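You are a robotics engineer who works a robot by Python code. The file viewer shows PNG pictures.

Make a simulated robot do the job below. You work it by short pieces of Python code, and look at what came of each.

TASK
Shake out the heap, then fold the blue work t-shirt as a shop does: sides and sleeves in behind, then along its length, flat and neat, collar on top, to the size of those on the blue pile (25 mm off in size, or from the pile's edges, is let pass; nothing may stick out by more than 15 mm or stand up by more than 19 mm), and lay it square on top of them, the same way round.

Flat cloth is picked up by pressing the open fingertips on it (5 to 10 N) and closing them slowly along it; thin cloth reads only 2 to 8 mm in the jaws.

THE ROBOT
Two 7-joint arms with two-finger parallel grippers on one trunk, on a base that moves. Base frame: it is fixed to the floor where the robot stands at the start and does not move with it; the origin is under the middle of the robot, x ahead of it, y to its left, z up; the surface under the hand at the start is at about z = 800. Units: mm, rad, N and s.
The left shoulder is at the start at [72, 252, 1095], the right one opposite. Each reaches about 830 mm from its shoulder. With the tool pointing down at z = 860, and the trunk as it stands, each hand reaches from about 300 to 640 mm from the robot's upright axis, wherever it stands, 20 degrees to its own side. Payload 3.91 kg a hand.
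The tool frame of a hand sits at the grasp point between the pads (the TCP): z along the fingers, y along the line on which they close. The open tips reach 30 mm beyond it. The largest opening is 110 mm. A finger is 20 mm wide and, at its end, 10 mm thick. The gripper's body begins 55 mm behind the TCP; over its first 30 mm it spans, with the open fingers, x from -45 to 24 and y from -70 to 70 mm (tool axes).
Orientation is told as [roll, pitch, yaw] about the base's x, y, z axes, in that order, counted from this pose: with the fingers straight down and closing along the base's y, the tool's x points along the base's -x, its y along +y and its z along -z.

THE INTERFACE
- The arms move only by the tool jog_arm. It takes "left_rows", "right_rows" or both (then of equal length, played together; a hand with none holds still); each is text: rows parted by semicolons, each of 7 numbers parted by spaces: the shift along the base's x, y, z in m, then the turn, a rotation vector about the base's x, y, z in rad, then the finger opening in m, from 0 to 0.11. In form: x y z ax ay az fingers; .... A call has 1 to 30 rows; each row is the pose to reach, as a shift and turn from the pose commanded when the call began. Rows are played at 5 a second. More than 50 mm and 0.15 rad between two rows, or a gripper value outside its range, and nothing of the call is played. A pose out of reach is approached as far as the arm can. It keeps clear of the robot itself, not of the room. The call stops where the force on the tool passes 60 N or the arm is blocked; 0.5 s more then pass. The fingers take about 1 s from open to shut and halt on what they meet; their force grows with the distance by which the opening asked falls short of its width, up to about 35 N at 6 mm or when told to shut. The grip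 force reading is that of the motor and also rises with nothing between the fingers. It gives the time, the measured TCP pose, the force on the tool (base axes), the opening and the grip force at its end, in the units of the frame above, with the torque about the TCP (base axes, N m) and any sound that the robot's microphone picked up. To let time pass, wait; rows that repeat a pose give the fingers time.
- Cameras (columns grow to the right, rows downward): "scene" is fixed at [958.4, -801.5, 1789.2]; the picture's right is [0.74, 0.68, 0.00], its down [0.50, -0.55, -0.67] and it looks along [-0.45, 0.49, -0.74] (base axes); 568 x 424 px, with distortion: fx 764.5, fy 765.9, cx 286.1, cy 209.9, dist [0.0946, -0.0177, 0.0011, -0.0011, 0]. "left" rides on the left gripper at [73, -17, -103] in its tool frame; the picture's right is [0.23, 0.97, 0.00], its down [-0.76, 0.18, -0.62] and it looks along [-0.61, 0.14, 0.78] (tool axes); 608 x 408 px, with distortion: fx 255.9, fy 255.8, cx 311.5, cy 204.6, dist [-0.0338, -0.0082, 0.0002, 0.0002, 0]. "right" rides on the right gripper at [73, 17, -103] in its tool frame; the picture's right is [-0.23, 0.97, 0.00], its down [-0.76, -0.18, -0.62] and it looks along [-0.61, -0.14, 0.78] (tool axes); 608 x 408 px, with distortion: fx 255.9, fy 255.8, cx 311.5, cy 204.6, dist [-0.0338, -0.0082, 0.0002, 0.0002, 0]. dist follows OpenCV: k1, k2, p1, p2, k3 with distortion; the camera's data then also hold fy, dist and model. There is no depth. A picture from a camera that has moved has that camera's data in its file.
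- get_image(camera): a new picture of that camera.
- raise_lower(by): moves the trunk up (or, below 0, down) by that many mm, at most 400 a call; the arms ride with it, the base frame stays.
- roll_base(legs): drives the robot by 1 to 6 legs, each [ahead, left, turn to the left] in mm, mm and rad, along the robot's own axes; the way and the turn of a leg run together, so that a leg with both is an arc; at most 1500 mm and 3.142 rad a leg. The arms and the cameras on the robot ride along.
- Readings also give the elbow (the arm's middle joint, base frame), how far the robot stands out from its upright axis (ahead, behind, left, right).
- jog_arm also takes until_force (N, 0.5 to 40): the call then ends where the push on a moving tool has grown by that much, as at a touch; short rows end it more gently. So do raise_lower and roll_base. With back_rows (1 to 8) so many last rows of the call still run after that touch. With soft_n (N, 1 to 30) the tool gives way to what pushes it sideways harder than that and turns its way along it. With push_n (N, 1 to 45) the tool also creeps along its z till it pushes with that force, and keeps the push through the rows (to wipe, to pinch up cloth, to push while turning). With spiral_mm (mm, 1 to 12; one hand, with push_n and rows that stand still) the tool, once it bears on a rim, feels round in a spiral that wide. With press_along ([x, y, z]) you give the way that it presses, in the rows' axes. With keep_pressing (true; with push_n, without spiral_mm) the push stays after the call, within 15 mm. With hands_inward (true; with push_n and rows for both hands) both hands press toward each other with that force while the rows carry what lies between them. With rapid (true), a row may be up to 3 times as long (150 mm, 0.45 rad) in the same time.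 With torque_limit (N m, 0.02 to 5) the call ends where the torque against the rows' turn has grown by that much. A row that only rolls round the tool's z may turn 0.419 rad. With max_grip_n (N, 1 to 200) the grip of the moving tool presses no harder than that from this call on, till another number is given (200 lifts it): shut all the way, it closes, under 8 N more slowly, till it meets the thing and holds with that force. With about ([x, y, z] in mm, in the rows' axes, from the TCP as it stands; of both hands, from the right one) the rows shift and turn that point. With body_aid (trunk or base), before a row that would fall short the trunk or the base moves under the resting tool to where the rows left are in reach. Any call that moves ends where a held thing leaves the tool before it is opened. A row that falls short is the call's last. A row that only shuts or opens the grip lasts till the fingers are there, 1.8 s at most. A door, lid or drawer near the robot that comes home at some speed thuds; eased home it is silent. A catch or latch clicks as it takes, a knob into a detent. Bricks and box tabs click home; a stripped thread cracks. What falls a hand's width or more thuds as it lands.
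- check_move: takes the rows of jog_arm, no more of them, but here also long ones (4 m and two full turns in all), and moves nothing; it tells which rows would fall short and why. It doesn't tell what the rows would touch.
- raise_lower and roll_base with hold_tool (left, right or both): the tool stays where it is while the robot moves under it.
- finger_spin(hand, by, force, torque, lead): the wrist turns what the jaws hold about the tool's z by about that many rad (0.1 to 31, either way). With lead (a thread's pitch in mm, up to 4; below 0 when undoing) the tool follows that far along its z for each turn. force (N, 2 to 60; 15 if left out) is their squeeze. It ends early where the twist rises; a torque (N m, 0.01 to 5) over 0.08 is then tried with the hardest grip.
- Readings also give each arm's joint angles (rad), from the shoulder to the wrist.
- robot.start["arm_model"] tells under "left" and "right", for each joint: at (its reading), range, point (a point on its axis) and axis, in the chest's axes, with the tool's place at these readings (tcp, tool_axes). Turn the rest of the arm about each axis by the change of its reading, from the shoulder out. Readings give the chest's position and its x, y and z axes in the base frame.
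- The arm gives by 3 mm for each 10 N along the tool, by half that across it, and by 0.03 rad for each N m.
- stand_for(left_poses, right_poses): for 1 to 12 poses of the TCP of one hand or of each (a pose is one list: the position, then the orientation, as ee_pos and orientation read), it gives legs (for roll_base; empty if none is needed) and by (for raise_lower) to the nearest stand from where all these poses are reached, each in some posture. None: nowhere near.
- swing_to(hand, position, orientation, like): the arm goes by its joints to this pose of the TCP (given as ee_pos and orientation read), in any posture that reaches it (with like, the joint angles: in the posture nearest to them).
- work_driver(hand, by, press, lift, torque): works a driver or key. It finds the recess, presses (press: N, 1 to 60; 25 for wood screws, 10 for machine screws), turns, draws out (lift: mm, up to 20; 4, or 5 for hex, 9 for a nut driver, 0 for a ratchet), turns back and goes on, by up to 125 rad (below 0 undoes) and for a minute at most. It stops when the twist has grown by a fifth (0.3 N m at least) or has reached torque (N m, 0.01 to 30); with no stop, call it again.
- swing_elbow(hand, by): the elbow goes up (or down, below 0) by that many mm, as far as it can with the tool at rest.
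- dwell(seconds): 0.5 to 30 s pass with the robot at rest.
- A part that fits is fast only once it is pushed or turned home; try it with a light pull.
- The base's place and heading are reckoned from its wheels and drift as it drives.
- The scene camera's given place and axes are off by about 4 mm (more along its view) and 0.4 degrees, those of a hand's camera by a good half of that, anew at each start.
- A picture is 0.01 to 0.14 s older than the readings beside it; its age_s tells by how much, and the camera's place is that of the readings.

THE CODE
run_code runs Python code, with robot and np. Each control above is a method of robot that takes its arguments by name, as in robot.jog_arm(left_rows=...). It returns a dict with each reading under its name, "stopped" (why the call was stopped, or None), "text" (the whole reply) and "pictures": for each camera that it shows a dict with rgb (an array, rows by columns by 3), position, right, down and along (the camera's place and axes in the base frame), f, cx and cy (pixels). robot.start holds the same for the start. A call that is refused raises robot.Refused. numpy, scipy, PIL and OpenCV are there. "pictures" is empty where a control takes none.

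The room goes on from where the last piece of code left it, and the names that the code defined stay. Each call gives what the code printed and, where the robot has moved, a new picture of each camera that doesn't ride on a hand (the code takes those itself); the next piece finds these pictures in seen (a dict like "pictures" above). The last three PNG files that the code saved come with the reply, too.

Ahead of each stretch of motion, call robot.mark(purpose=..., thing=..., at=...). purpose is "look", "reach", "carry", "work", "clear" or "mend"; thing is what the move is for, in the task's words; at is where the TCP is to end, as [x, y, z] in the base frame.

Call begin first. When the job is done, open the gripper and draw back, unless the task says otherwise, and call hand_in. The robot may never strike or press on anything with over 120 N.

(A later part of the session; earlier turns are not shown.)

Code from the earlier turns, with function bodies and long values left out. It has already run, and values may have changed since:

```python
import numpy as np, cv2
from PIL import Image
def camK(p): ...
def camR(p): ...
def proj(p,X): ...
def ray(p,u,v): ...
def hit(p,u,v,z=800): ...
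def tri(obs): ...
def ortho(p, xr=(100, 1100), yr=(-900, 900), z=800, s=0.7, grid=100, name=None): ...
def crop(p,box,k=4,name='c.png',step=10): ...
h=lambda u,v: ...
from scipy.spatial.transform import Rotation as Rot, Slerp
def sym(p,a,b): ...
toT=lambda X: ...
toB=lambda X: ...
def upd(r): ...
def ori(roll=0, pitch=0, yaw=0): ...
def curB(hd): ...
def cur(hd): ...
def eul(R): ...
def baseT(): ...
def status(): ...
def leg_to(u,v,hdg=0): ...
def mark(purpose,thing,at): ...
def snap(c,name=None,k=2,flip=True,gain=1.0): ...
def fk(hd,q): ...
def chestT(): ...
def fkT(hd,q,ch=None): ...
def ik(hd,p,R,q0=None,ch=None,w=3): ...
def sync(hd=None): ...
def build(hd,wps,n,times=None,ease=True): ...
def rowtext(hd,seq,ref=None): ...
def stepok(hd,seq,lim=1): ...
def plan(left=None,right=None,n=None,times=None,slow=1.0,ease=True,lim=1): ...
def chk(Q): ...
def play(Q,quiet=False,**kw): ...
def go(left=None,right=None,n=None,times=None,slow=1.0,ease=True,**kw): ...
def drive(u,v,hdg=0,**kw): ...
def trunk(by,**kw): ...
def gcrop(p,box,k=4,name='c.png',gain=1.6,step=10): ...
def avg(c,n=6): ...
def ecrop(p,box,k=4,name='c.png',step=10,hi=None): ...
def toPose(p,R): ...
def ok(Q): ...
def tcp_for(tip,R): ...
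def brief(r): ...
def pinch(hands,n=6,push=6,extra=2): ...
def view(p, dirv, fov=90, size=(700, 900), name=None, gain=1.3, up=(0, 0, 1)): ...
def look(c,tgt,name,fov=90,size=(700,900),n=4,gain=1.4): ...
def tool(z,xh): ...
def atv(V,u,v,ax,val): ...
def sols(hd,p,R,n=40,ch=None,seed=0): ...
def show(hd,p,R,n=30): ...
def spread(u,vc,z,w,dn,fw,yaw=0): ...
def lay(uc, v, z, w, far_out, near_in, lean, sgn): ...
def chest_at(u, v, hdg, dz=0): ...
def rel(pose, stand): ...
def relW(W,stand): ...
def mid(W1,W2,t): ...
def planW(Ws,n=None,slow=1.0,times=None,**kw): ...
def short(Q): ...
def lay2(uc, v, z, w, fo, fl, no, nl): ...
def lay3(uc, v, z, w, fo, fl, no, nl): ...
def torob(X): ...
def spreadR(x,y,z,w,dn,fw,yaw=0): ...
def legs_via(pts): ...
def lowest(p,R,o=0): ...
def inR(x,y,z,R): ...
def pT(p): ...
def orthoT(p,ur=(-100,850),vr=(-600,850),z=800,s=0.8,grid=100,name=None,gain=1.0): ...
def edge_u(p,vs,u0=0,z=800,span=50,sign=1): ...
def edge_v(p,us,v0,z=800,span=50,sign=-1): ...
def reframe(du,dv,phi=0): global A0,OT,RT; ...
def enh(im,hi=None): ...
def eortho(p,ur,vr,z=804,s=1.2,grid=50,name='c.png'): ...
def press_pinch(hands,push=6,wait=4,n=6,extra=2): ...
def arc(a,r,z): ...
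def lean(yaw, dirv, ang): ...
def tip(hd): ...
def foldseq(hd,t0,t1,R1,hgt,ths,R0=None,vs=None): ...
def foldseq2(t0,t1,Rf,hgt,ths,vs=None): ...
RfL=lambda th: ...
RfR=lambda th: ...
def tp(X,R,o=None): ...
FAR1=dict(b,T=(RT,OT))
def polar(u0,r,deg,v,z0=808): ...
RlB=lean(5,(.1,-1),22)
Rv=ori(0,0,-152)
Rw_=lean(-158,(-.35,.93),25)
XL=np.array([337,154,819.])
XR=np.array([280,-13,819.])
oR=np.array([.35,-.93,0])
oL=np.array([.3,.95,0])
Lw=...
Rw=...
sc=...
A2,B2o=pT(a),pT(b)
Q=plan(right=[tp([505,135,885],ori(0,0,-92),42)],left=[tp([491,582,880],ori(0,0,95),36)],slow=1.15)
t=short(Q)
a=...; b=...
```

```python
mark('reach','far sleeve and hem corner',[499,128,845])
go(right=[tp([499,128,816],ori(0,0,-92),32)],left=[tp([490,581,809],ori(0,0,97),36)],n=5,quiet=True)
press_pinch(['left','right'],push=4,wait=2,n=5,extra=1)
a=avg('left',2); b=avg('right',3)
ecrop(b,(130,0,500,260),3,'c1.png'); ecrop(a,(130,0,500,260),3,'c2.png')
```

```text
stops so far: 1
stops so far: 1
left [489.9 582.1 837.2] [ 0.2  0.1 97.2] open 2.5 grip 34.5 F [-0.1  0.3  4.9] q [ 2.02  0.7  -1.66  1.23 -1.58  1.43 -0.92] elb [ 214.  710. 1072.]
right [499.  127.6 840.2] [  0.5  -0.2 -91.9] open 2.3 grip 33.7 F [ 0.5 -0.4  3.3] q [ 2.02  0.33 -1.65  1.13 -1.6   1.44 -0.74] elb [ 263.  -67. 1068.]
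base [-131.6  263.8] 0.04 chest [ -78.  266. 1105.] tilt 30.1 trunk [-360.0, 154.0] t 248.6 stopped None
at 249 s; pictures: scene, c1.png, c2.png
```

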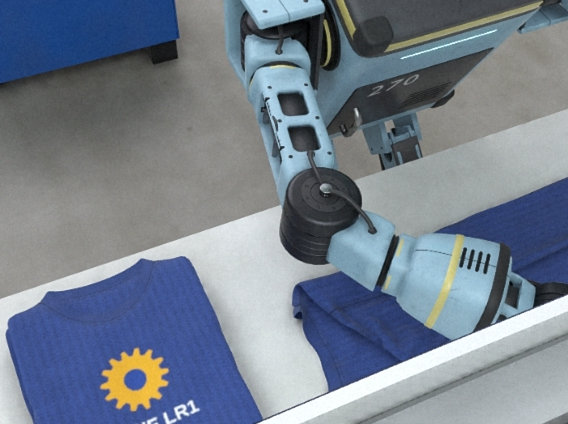

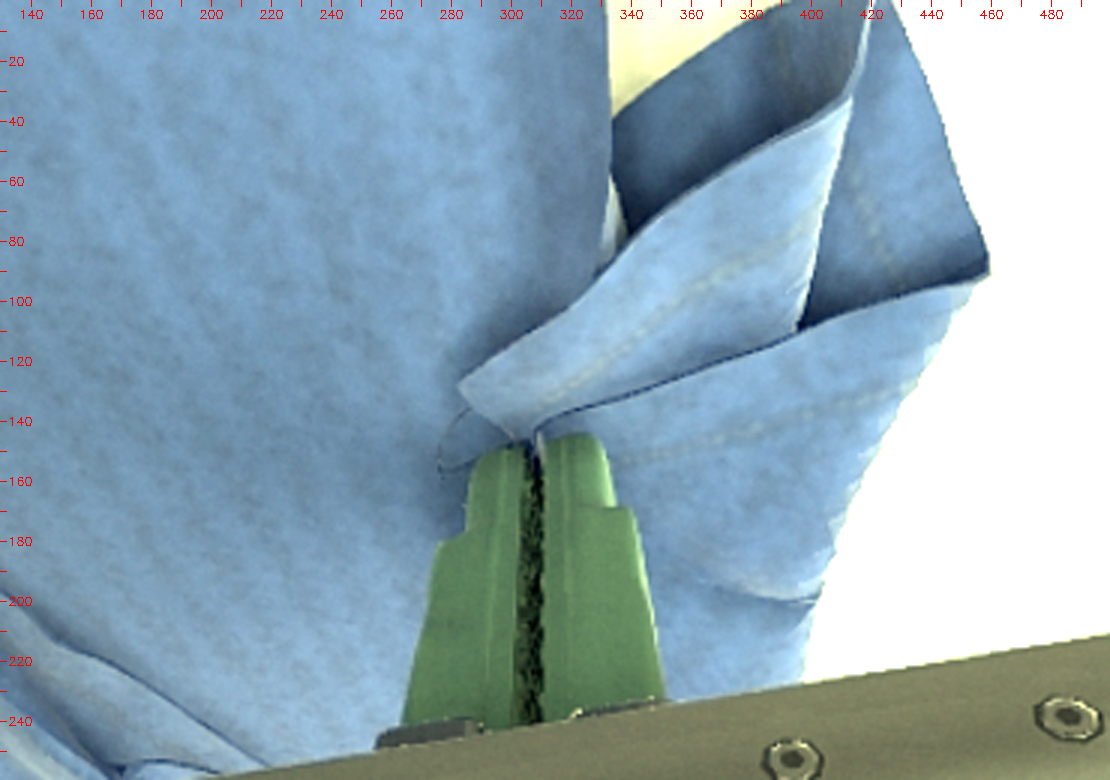

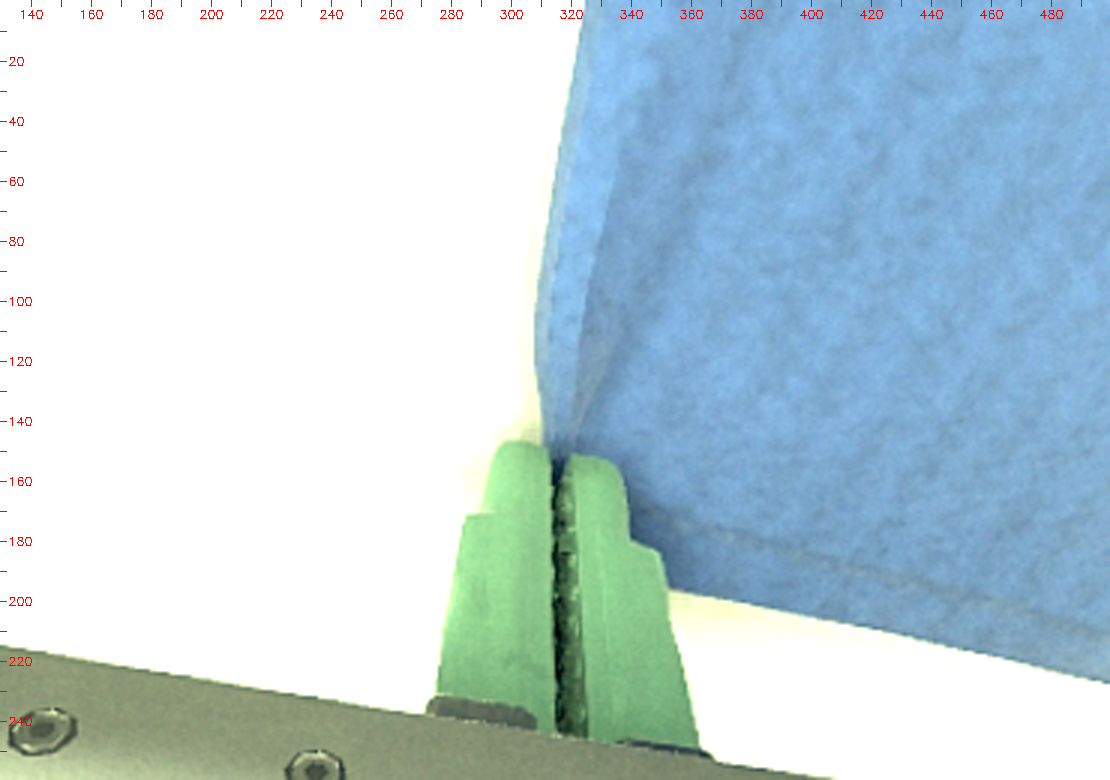

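```python
def pol(u0,r,deg,v,z0=808,k=1.0): return [u0+r*np.cos(np.radians(deg)),v,z0+k*r*np.sin(np.radians(deg))]
def RR(yaw,ang): 
    d=Rot.from_euler('z',yaw+90,degrees=True).apply([1,0,0]); return lean(yaw,d,ang)
Rw=[tp([520,112,860],RR(-92,0)),tp([555,72,925],RR(-92,5)),tp(pol(439,208,60,42,k=.96),RR(-88,5)),tp(pol(439,208,90,34,k=.95),RR(-80,10)),tp(pol(439,208,120,28,k=.96),RR(-55,22)),tp(pol(439,208,145,24,k=.98),RR(-35,32)),tp(pol(439,208,165,22),RR(-24,40))]
Lw=[tp(pol(413,77,12,583),lean(97,(1,.1),2)),tp(pol(413,77,35,583),lean(97,(1,.1),5)),tp(pol(413,76,60,582,k=.92),lean(96,(1,.1),10)),tp(pol(413,76,90,580,k=.9),lean(95,(1,.1),18)),tp(pol(413,76,120,578,k=.92),lean(93,(1,.05),27)),tp(pol(413,76,142,576),lean(92,(1,0),35)),tp(pol(413,76,160,575),lean(91,(1,0),40))]
Q=plan(left=Lw,right=Rw,times=[2.5,6,9.5,13,16.5,20,23],n=24); t=short(Q); print(t,len(Q['left']))
print(short(plan(left=Lw+[tp([337,574,817],lean(91,(1,0),42))],right=Rw+[tp([230,21,824],RR(-22,45))],times=[2.5,6,9.5,13,16.5,20,23,25],n=26)))
if 'every row' in t:
    mark('work','fold the far side and sleeve in',Q['right'][-1][0]); play(Q)
    a=avg('left',3); b=avg('right',3); sc=avg('scene',4)
    Image.fromarray(enh(cv2.resize(a['rgb'],None,fx=2,fy=2,interpolation=cv2.INTER_CUBIC))).save('c1.png'); Image.fromarray(enh(cv2.resize(b['rgb'],None,fx=2,fy=2,interpolation=cv2.INTER_CUBIC))).save('c2.png'); eortho(b,(130,520),(-150,650),z=812,s=1.5,name='c3.png')
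```

```text
every row is in reach 26
every row is in reach
stops so far: 1
left [322.4 575.2 854.3] [-39.7   0.4  91. ] open 2.5 grip 35.0 F [-0.2 -0.6  1.2] q [ 1.92  1.33 -1.75  2.42 -2.57  1.15 -0.2 ] elb [  48.  834. 1069.]
right [230.1   4.  882.1] [ 39.6   0.  -24.1] open 2.3 grip 34.1 F [ 0.4 -1.2  0.5] q [ 1.83  1.58 -1.57  2.44 -1.52  0.74 -1.98] elb [ -36. -319. 1087.]
base [-131.6  263.8] 0.04 chest [ -77.  266. 1105.] tilt 30.2 trunk [-360.0, 154.0] t 254.3 stopped None
at 254 s; pictures: scene, c1.png, c2.png, c3.png
```

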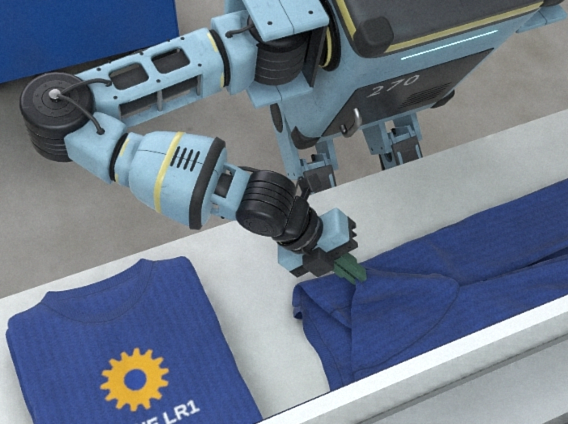

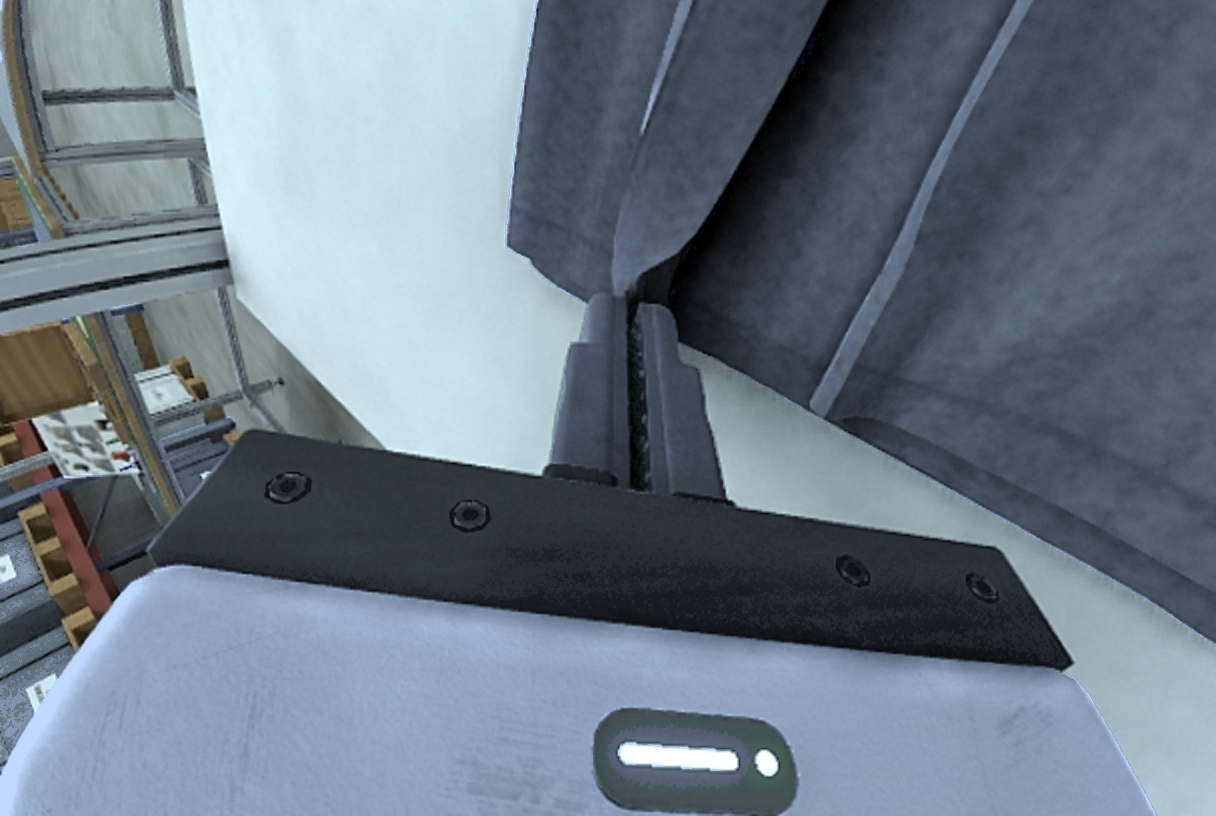

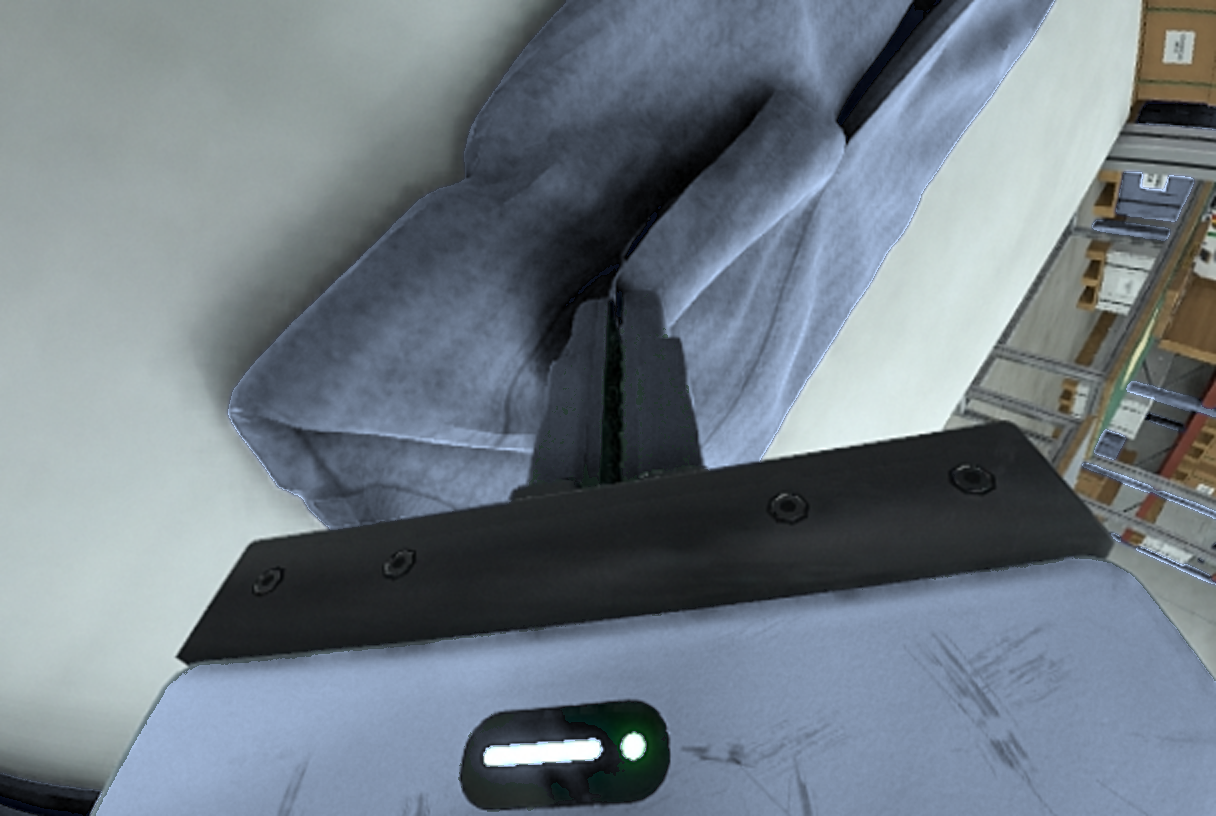

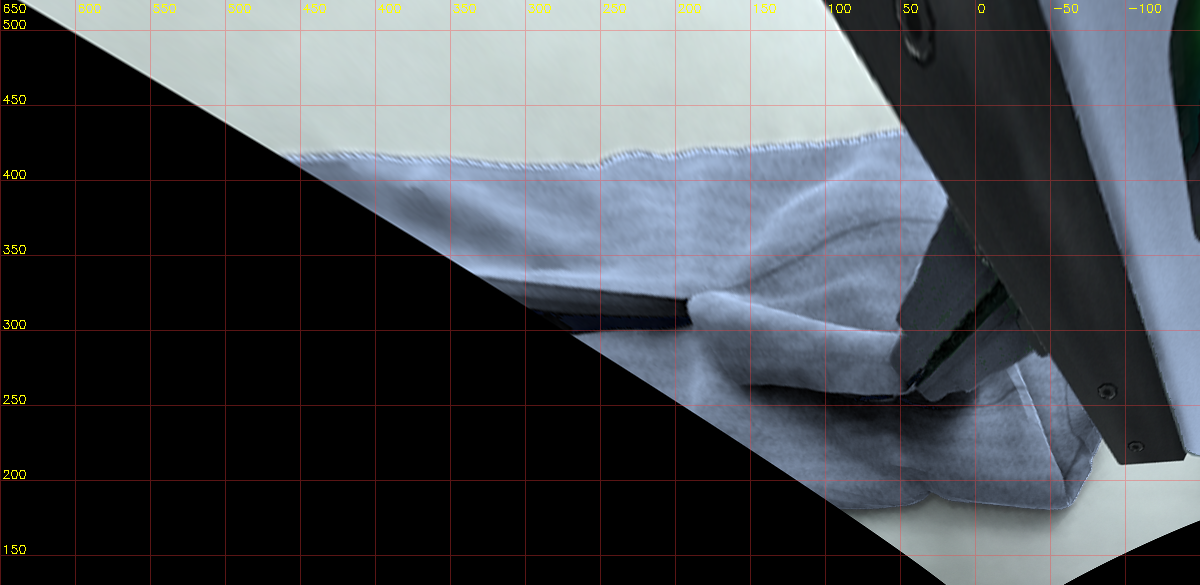

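```python
import inspect
print(status())
```

```text
left [322.4 575.2 854.3] [-39.7   0.4  91. ] open 2.5 grip 35.0 F [-0.2 -0.6  1.2] q [ 1.92  1.33 -1.75  2.42 -2.57  1.15 -0.2 ] elb [  48.  834. 1069.]
right [230.1   4.  882.1] [ 39.6   0.  -24.1] open 2.3 grip 34.1 F [ 0.4 -1.2  0.5] q [ 1.83  1.58 -1.57  2.44 -1.52  0.74 -1.98] elb [ -36. -319. 1087.]
base [-131.6  263.8] 0.04 chest [ -77.  266. 1105.] tilt 30.2 trunk [-360.0, 154.0] t 254.3 stopped None
None
at 254 s; pictures: none, as the robot has not moved
```

```python
pr=avg('right'); pl=avg('left')
print(type(pr), pr.keys() if hasattr(pr,'keys') else '')
snap('right','r.png'); snap('left','l.png')
try:
    eortho(pT(pr),(100,520),(-150,650),z=812,s=1.2,name='c.png')
except Exception as e: print('ERR',e)
```

```text
<class 'dict'> dict_keys(['position', 'right', 'down', 'along', 'f', 'cx', 'cy', 'fy', 'dist', 'model', 'age_s', 'rgb'])
at 254 s; pictures: r.png, l.png, c.png
```

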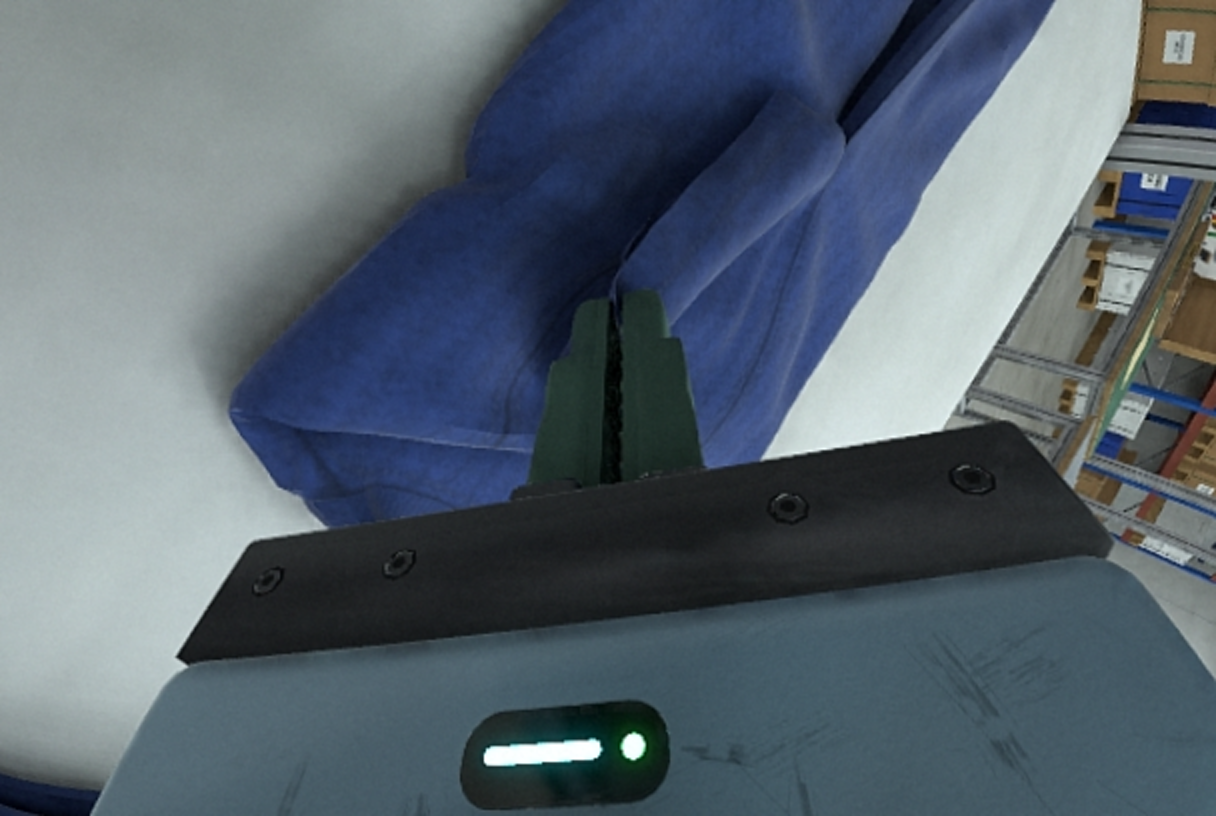

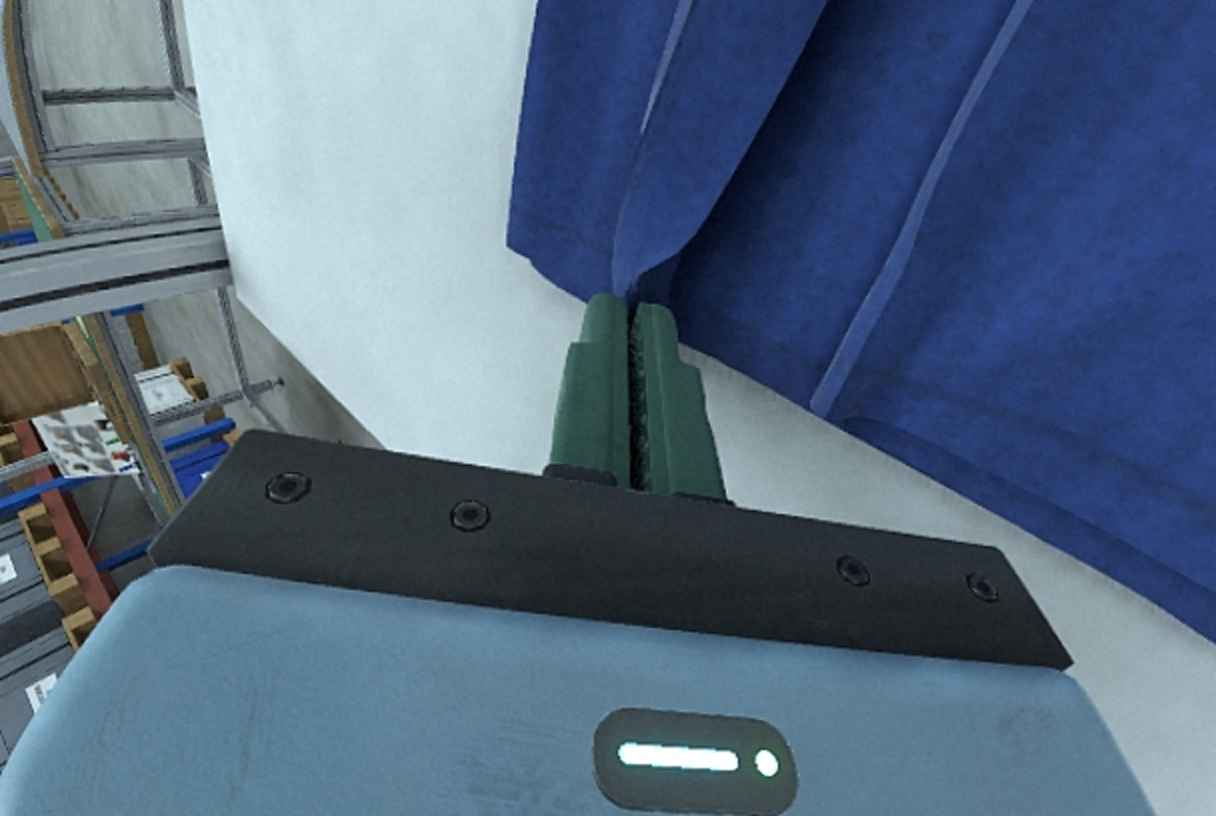

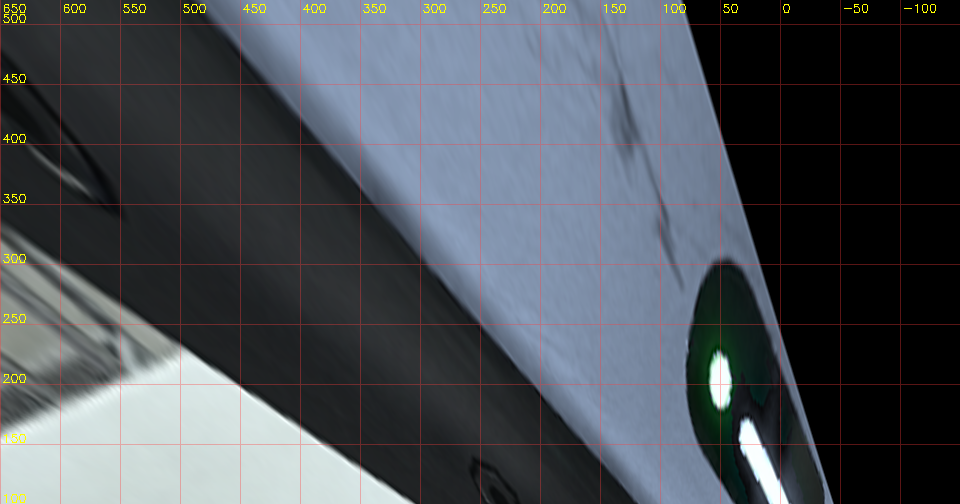

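```python
print(pr['position'], pT(pr)['position'])
eortho(pr,(100,520),(-150,650),z=812,s=1.2,name='c.png')
eortho(pl,(100,520),(-150,650),z=808,s=1.2,name='d.png')
```

```text
[ 442.8 -201.   971.7] [141.68380889 -13.75399786 971.7       ]
at 254 s; pictures: c.png, d.png
```

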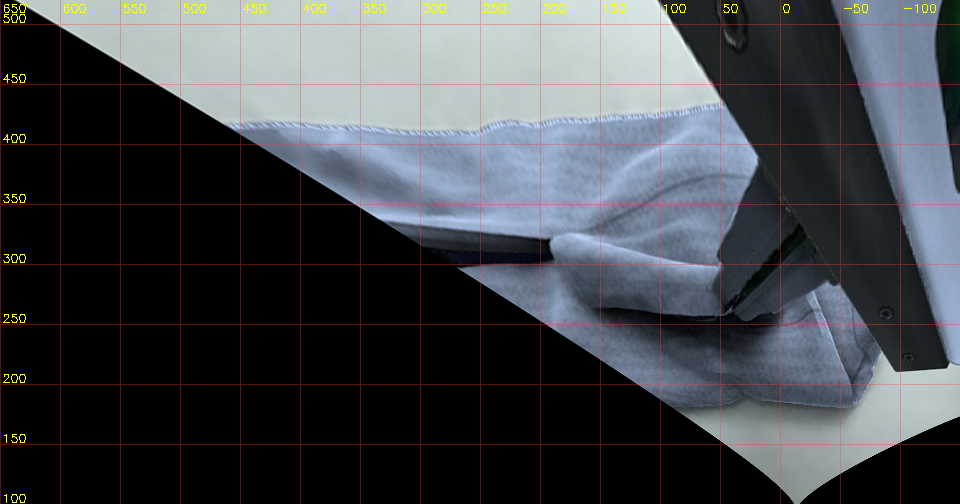

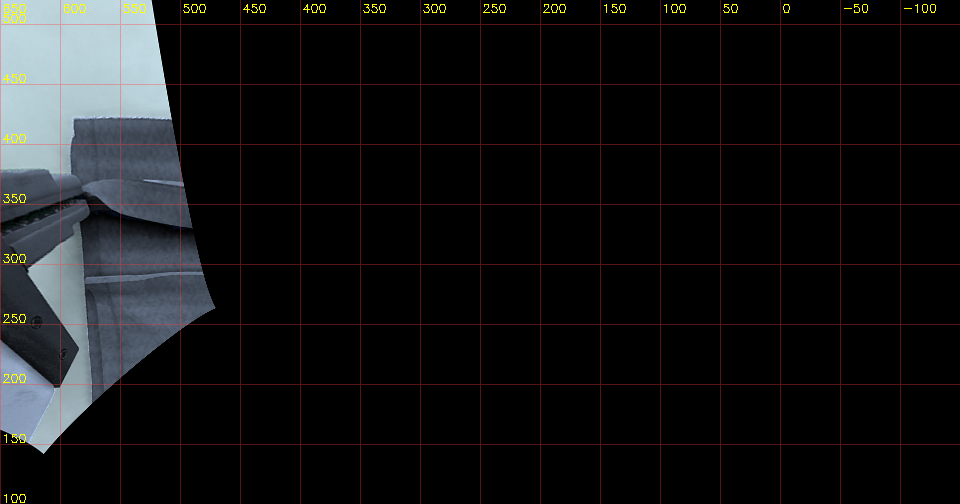

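```python
sync()
Q=plan(left=[tp([339,574,817],lean(91,(1,0),42),0)],right=[tp([242,21,826],RR(-22,45),0)],n=4)
s=short(Q); print(s)
if 'every row' in s:
    mark('work','blue work t-shirt: fold far side and sleeve in',tp([242,21,826],RR(-22,45),0)[0])
    play(Q)
pr=avg('right'); pl=avg('left')
snap('right','r.png'); snap('left','l.png')
eortho(pr,(100,520),(-150,650),z=812,s=1.2,name='c.png')
```

```text
every row is in reach
stops so far: 1
left [319.1 573.9 840. ] [-42.3   0.7  90.9] open 2.5 grip 35.2 F [ 0.1 -0.6  2.4] q [ 1.85  1.33 -1.77  2.43 -2.7   1.12 -0.13] elb [  46.  833. 1062.]
right [234.    2.  847.1] [ 44.9  -0.1 -22.2] open 2.3 grip 34.3 F [ 0.7 -1.   0.4] q [ 1.73  1.57 -1.64  2.36 -1.43  0.56 -2.22] elb [ -32. -319. 1081.]
base [-131.6  263.8] 0.04 chest [ -77.  266. 1105.] tilt 30.1 trunk [-360.0, 154.0] t 255.6 stopped None
at 256 s; pictures: scene, r.png, l.png, c.png
```

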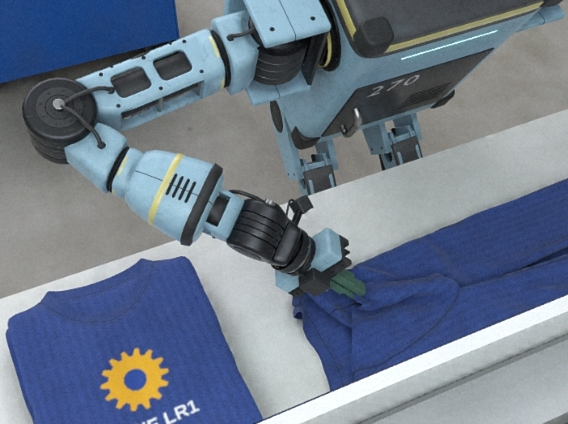

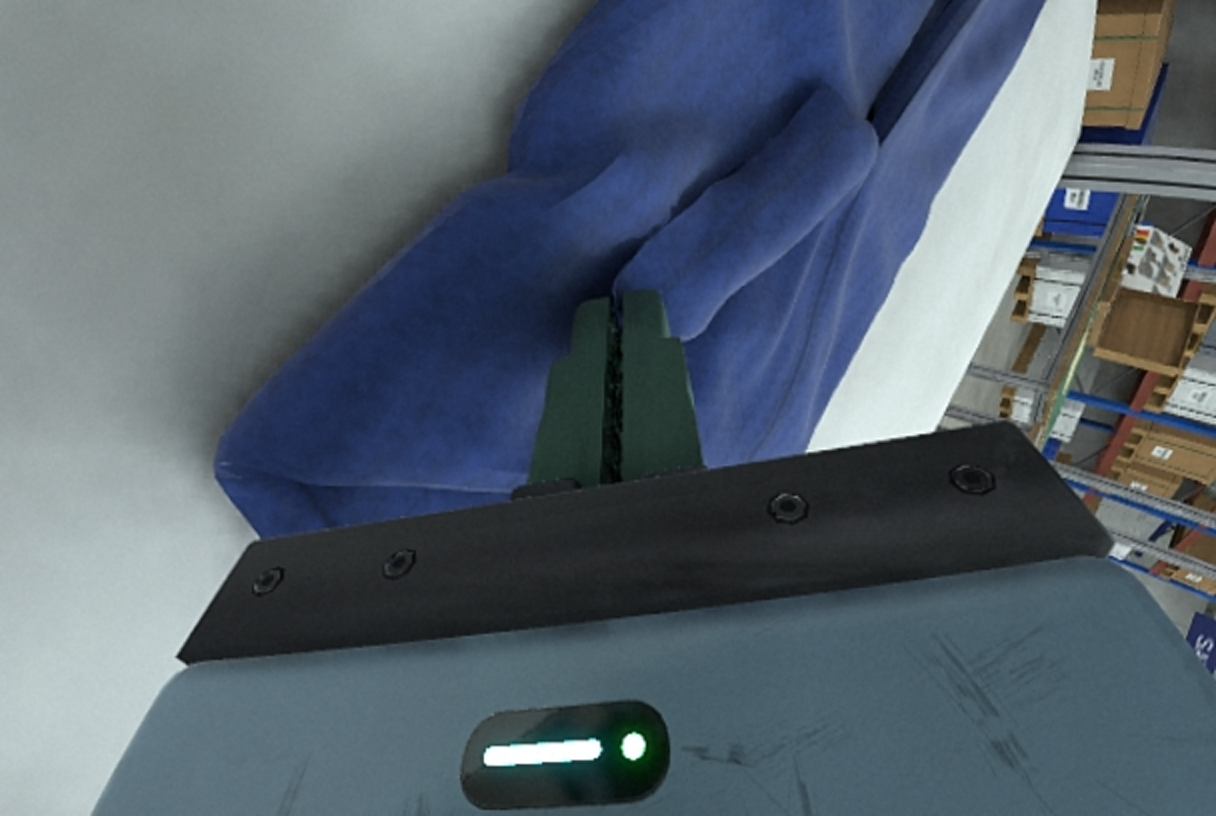

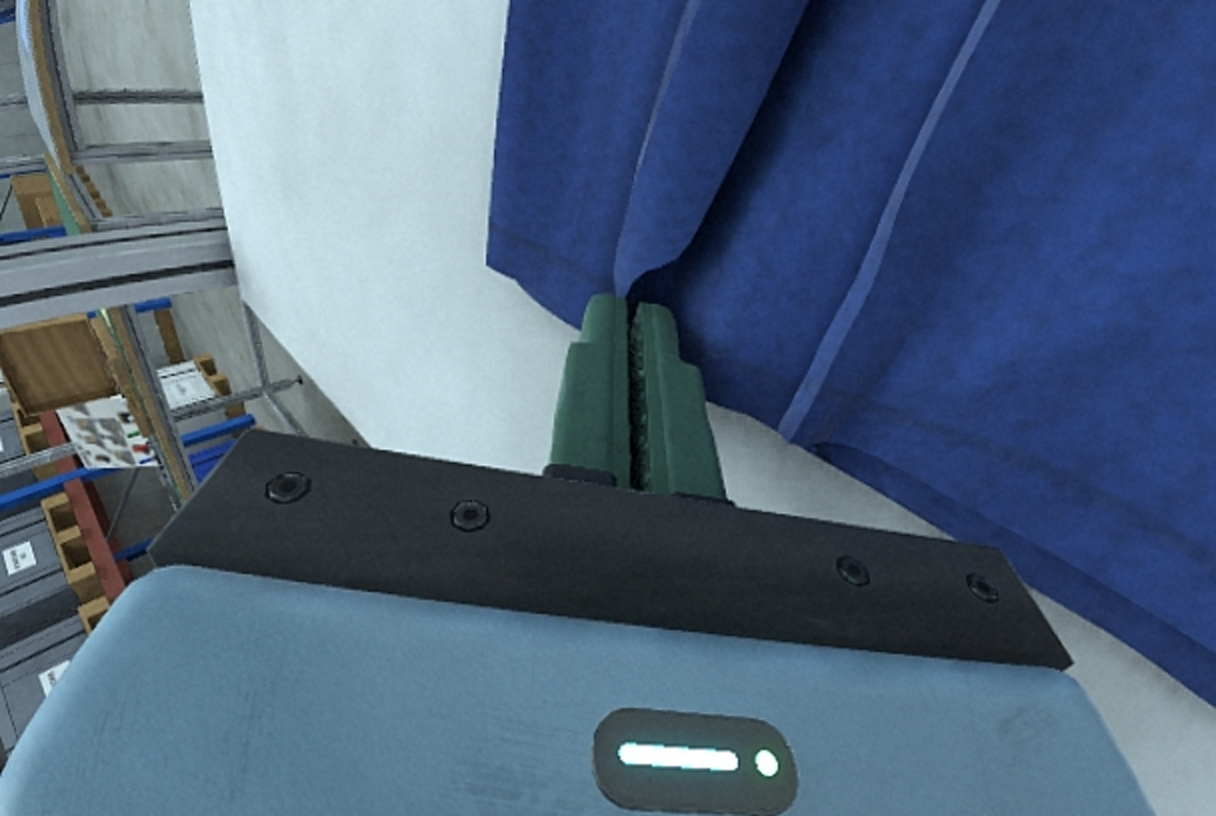

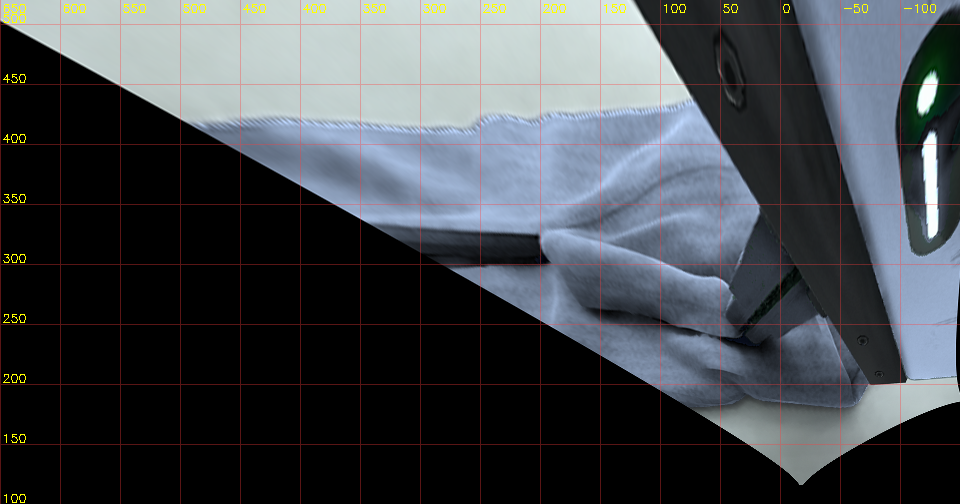

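```python
sync()
RL=lean(91,(1,0),42); RRr=RR(-22,45)
L=[tp([339,574,817],RL,12),tp([339,574,817],RL,12),tp([325,586,819],RL,12),tp([312,596,835],RL,14),tp([305,596,890],lean(91,(1,0),30),20)]
Rr=[tp([242,21,826],RRr,12),tp([242,21,826],RRr,12),tp([233,-2,828],RRr,12),tp([228,-16,846],RRr,14),tp([228,-22,900],RR(-22,35),20)]
Q=plan(left=L,right=Rr,times=[1,2,2,2,3],ease=False) if False else None
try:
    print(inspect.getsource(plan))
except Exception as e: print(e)
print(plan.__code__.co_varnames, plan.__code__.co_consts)
```

```text
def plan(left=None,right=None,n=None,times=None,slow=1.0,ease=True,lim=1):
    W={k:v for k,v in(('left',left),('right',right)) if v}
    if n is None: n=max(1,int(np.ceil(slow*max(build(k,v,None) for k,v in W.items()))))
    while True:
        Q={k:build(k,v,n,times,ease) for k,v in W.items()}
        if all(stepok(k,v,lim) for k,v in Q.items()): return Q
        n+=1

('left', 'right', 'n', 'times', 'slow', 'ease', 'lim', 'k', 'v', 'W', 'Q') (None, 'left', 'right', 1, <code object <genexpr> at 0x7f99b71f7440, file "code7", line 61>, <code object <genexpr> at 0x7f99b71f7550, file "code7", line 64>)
at 256 s; pictures: none, as the robot has not moved
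```

```python
sync()
RL=lean(91,(1,0),42); RRr=RR(-22,45)
L=[tp([339,574,817],RL,12),tp([339,574,817],RL,12),tp([330,590,819],RL,12),tp([322,602,838],RL,14),tp([318,596,900],lean(85,(1,0),28),20),([300,480,1090],ori(0,-6,30),38)]
Rr=[tp([242,21,826],RRr,12),tp([242,21,826],RRr,12),tp([233,-2,828],RRr,12),tp([228,-16,848],RRr,14),tp([235,-18,910],RR(-18,32),20),([290,70,1090],ori(0,-6,-5),38)]
Q=plan(left=L,right=Rr,times=[1,2,4,6,8,14],n=14,ease=False)
s=short(Q); print(s, len(Q['left']))
```

```text
every row is in reach 17
at 256 s; pictures: scene
```

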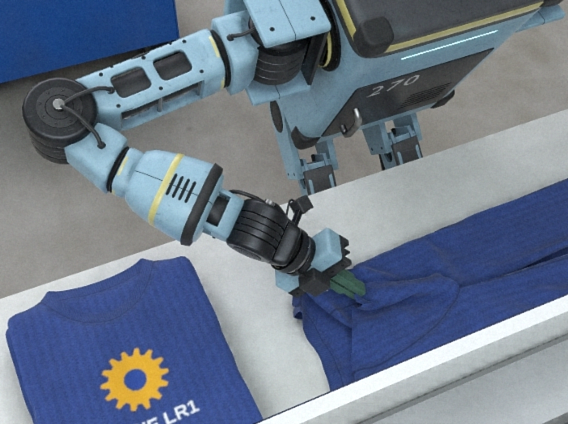

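```python
L[-1]=([250,470,1100],ori(0,0,8),38); Rr[-1]=([250,70,1100],ori(0,0,-8),38)
Q=plan(left=L,right=Rr,times=[1,2,4,6,8,15],n=15,ease=False)
s=short(Q); print(s, len(Q['left']))
if 'every row' in s:
    mark('clear','blue work t-shirt',[250,70,1100])
    play(Q)
    pr=avg('right'); pl=avg('left')
    eortho(pr,(100,520),(-200,400),z=810,s=1.6,name='c.png')
    eortho(pl,(100,520),(100,700),z=808,s=1.6,name='d.png')
    snap('right','r.png')
```

```text
every row is in reach 21
stops so far: 1
left [ 249.8  470.  1099.4] [-0.   0.1  8. ] open 36.6 grip 0.0 F [ 0.4  0.2 -0.4] q [ 2.5   0.86 -1.38  2.11 -1.07  1.84 -1.65] elb [ 161.  749. 1195.]
right [ 250.1   69.5 1100.7] [ 0.1  0.1 -7.7] open 38.4 grip 0.1 F [-0.3 -0.3  0.1] q [ 2.47  0.83 -1.35  2.1  -1.08  1.85 -1.63] elb [ 166. -211. 1192.]
base [-131.6  263.8] 0.04 chest [ -77.  266. 1105.] tilt 30.1 trunk [-360.0, 154.0] t 260.8 stopped None
at 261 s; pictures: scene, c.png, d.png, r.png
```

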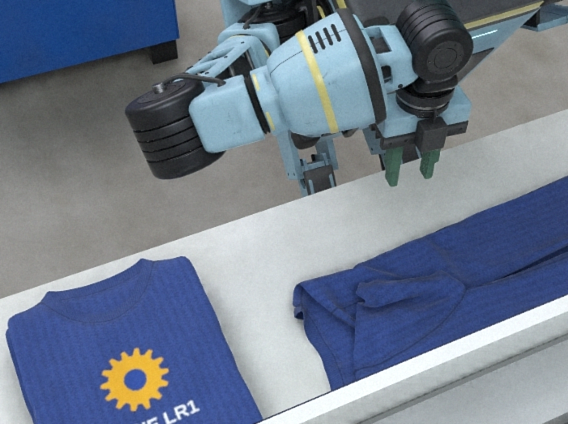

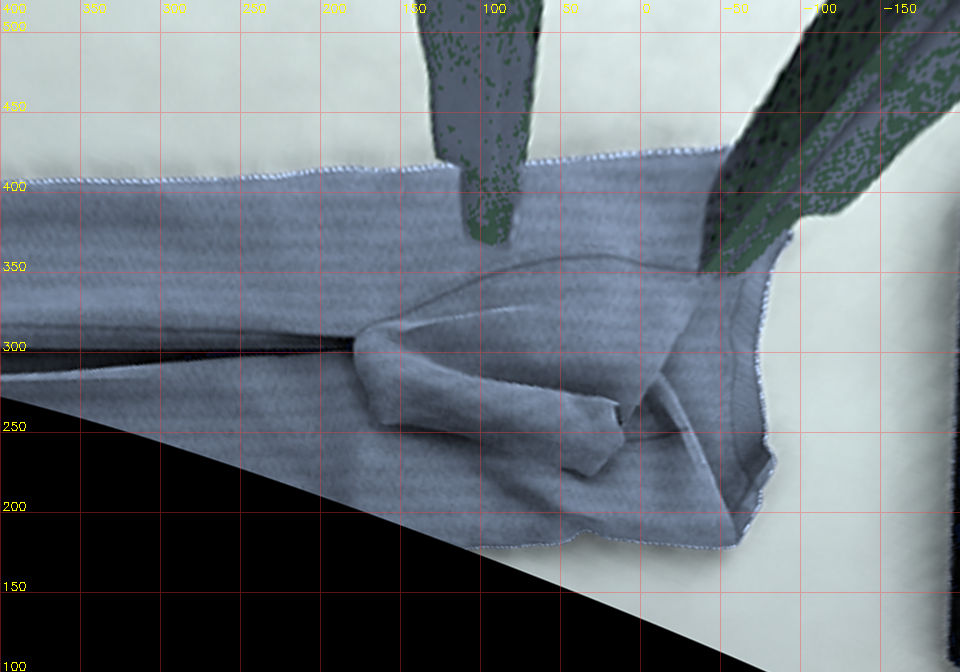

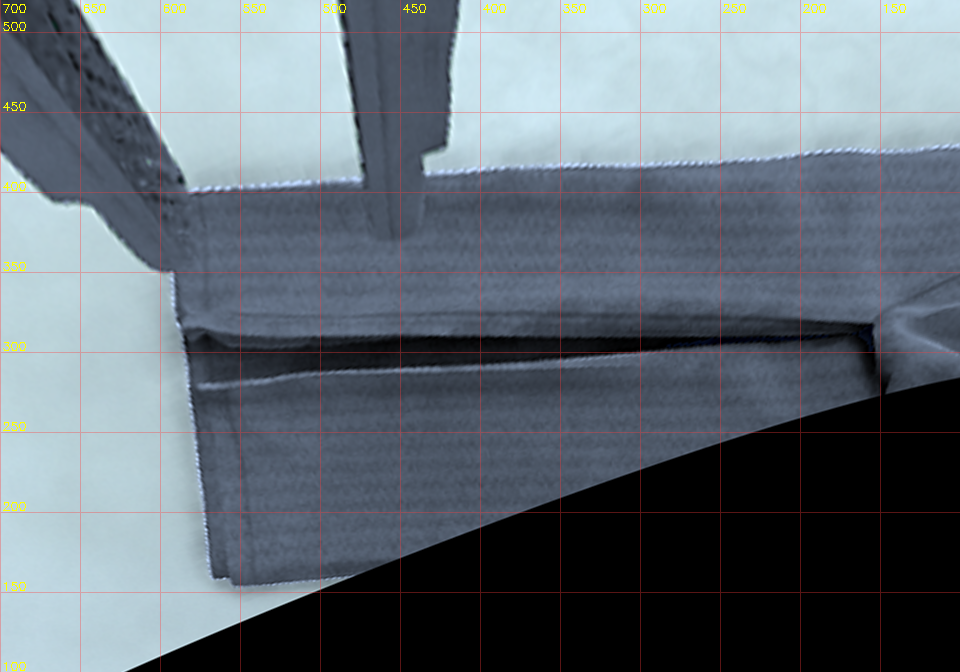

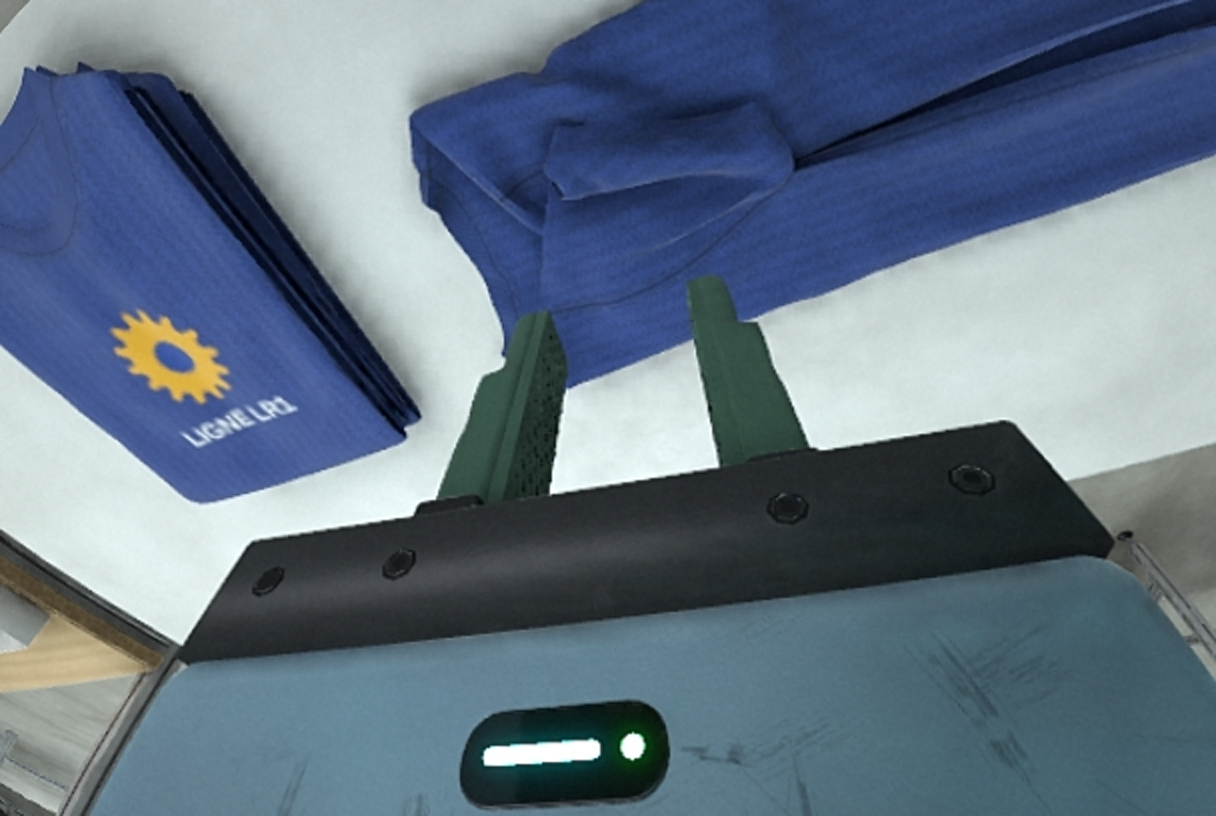

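```python
ps=avg('scene')
eortho(pr,(0,480),(-560,-120),z=855,s=2,name='c.png')
eortho(ps,(0,480),(-560,-120),z=855,s=2,name='d.png')
eortho(ps,(100,400),(-150,450),z=810,s=2,name='e.png')
```

```text
at 261 s; pictures: c.png, d.png, e.png
```

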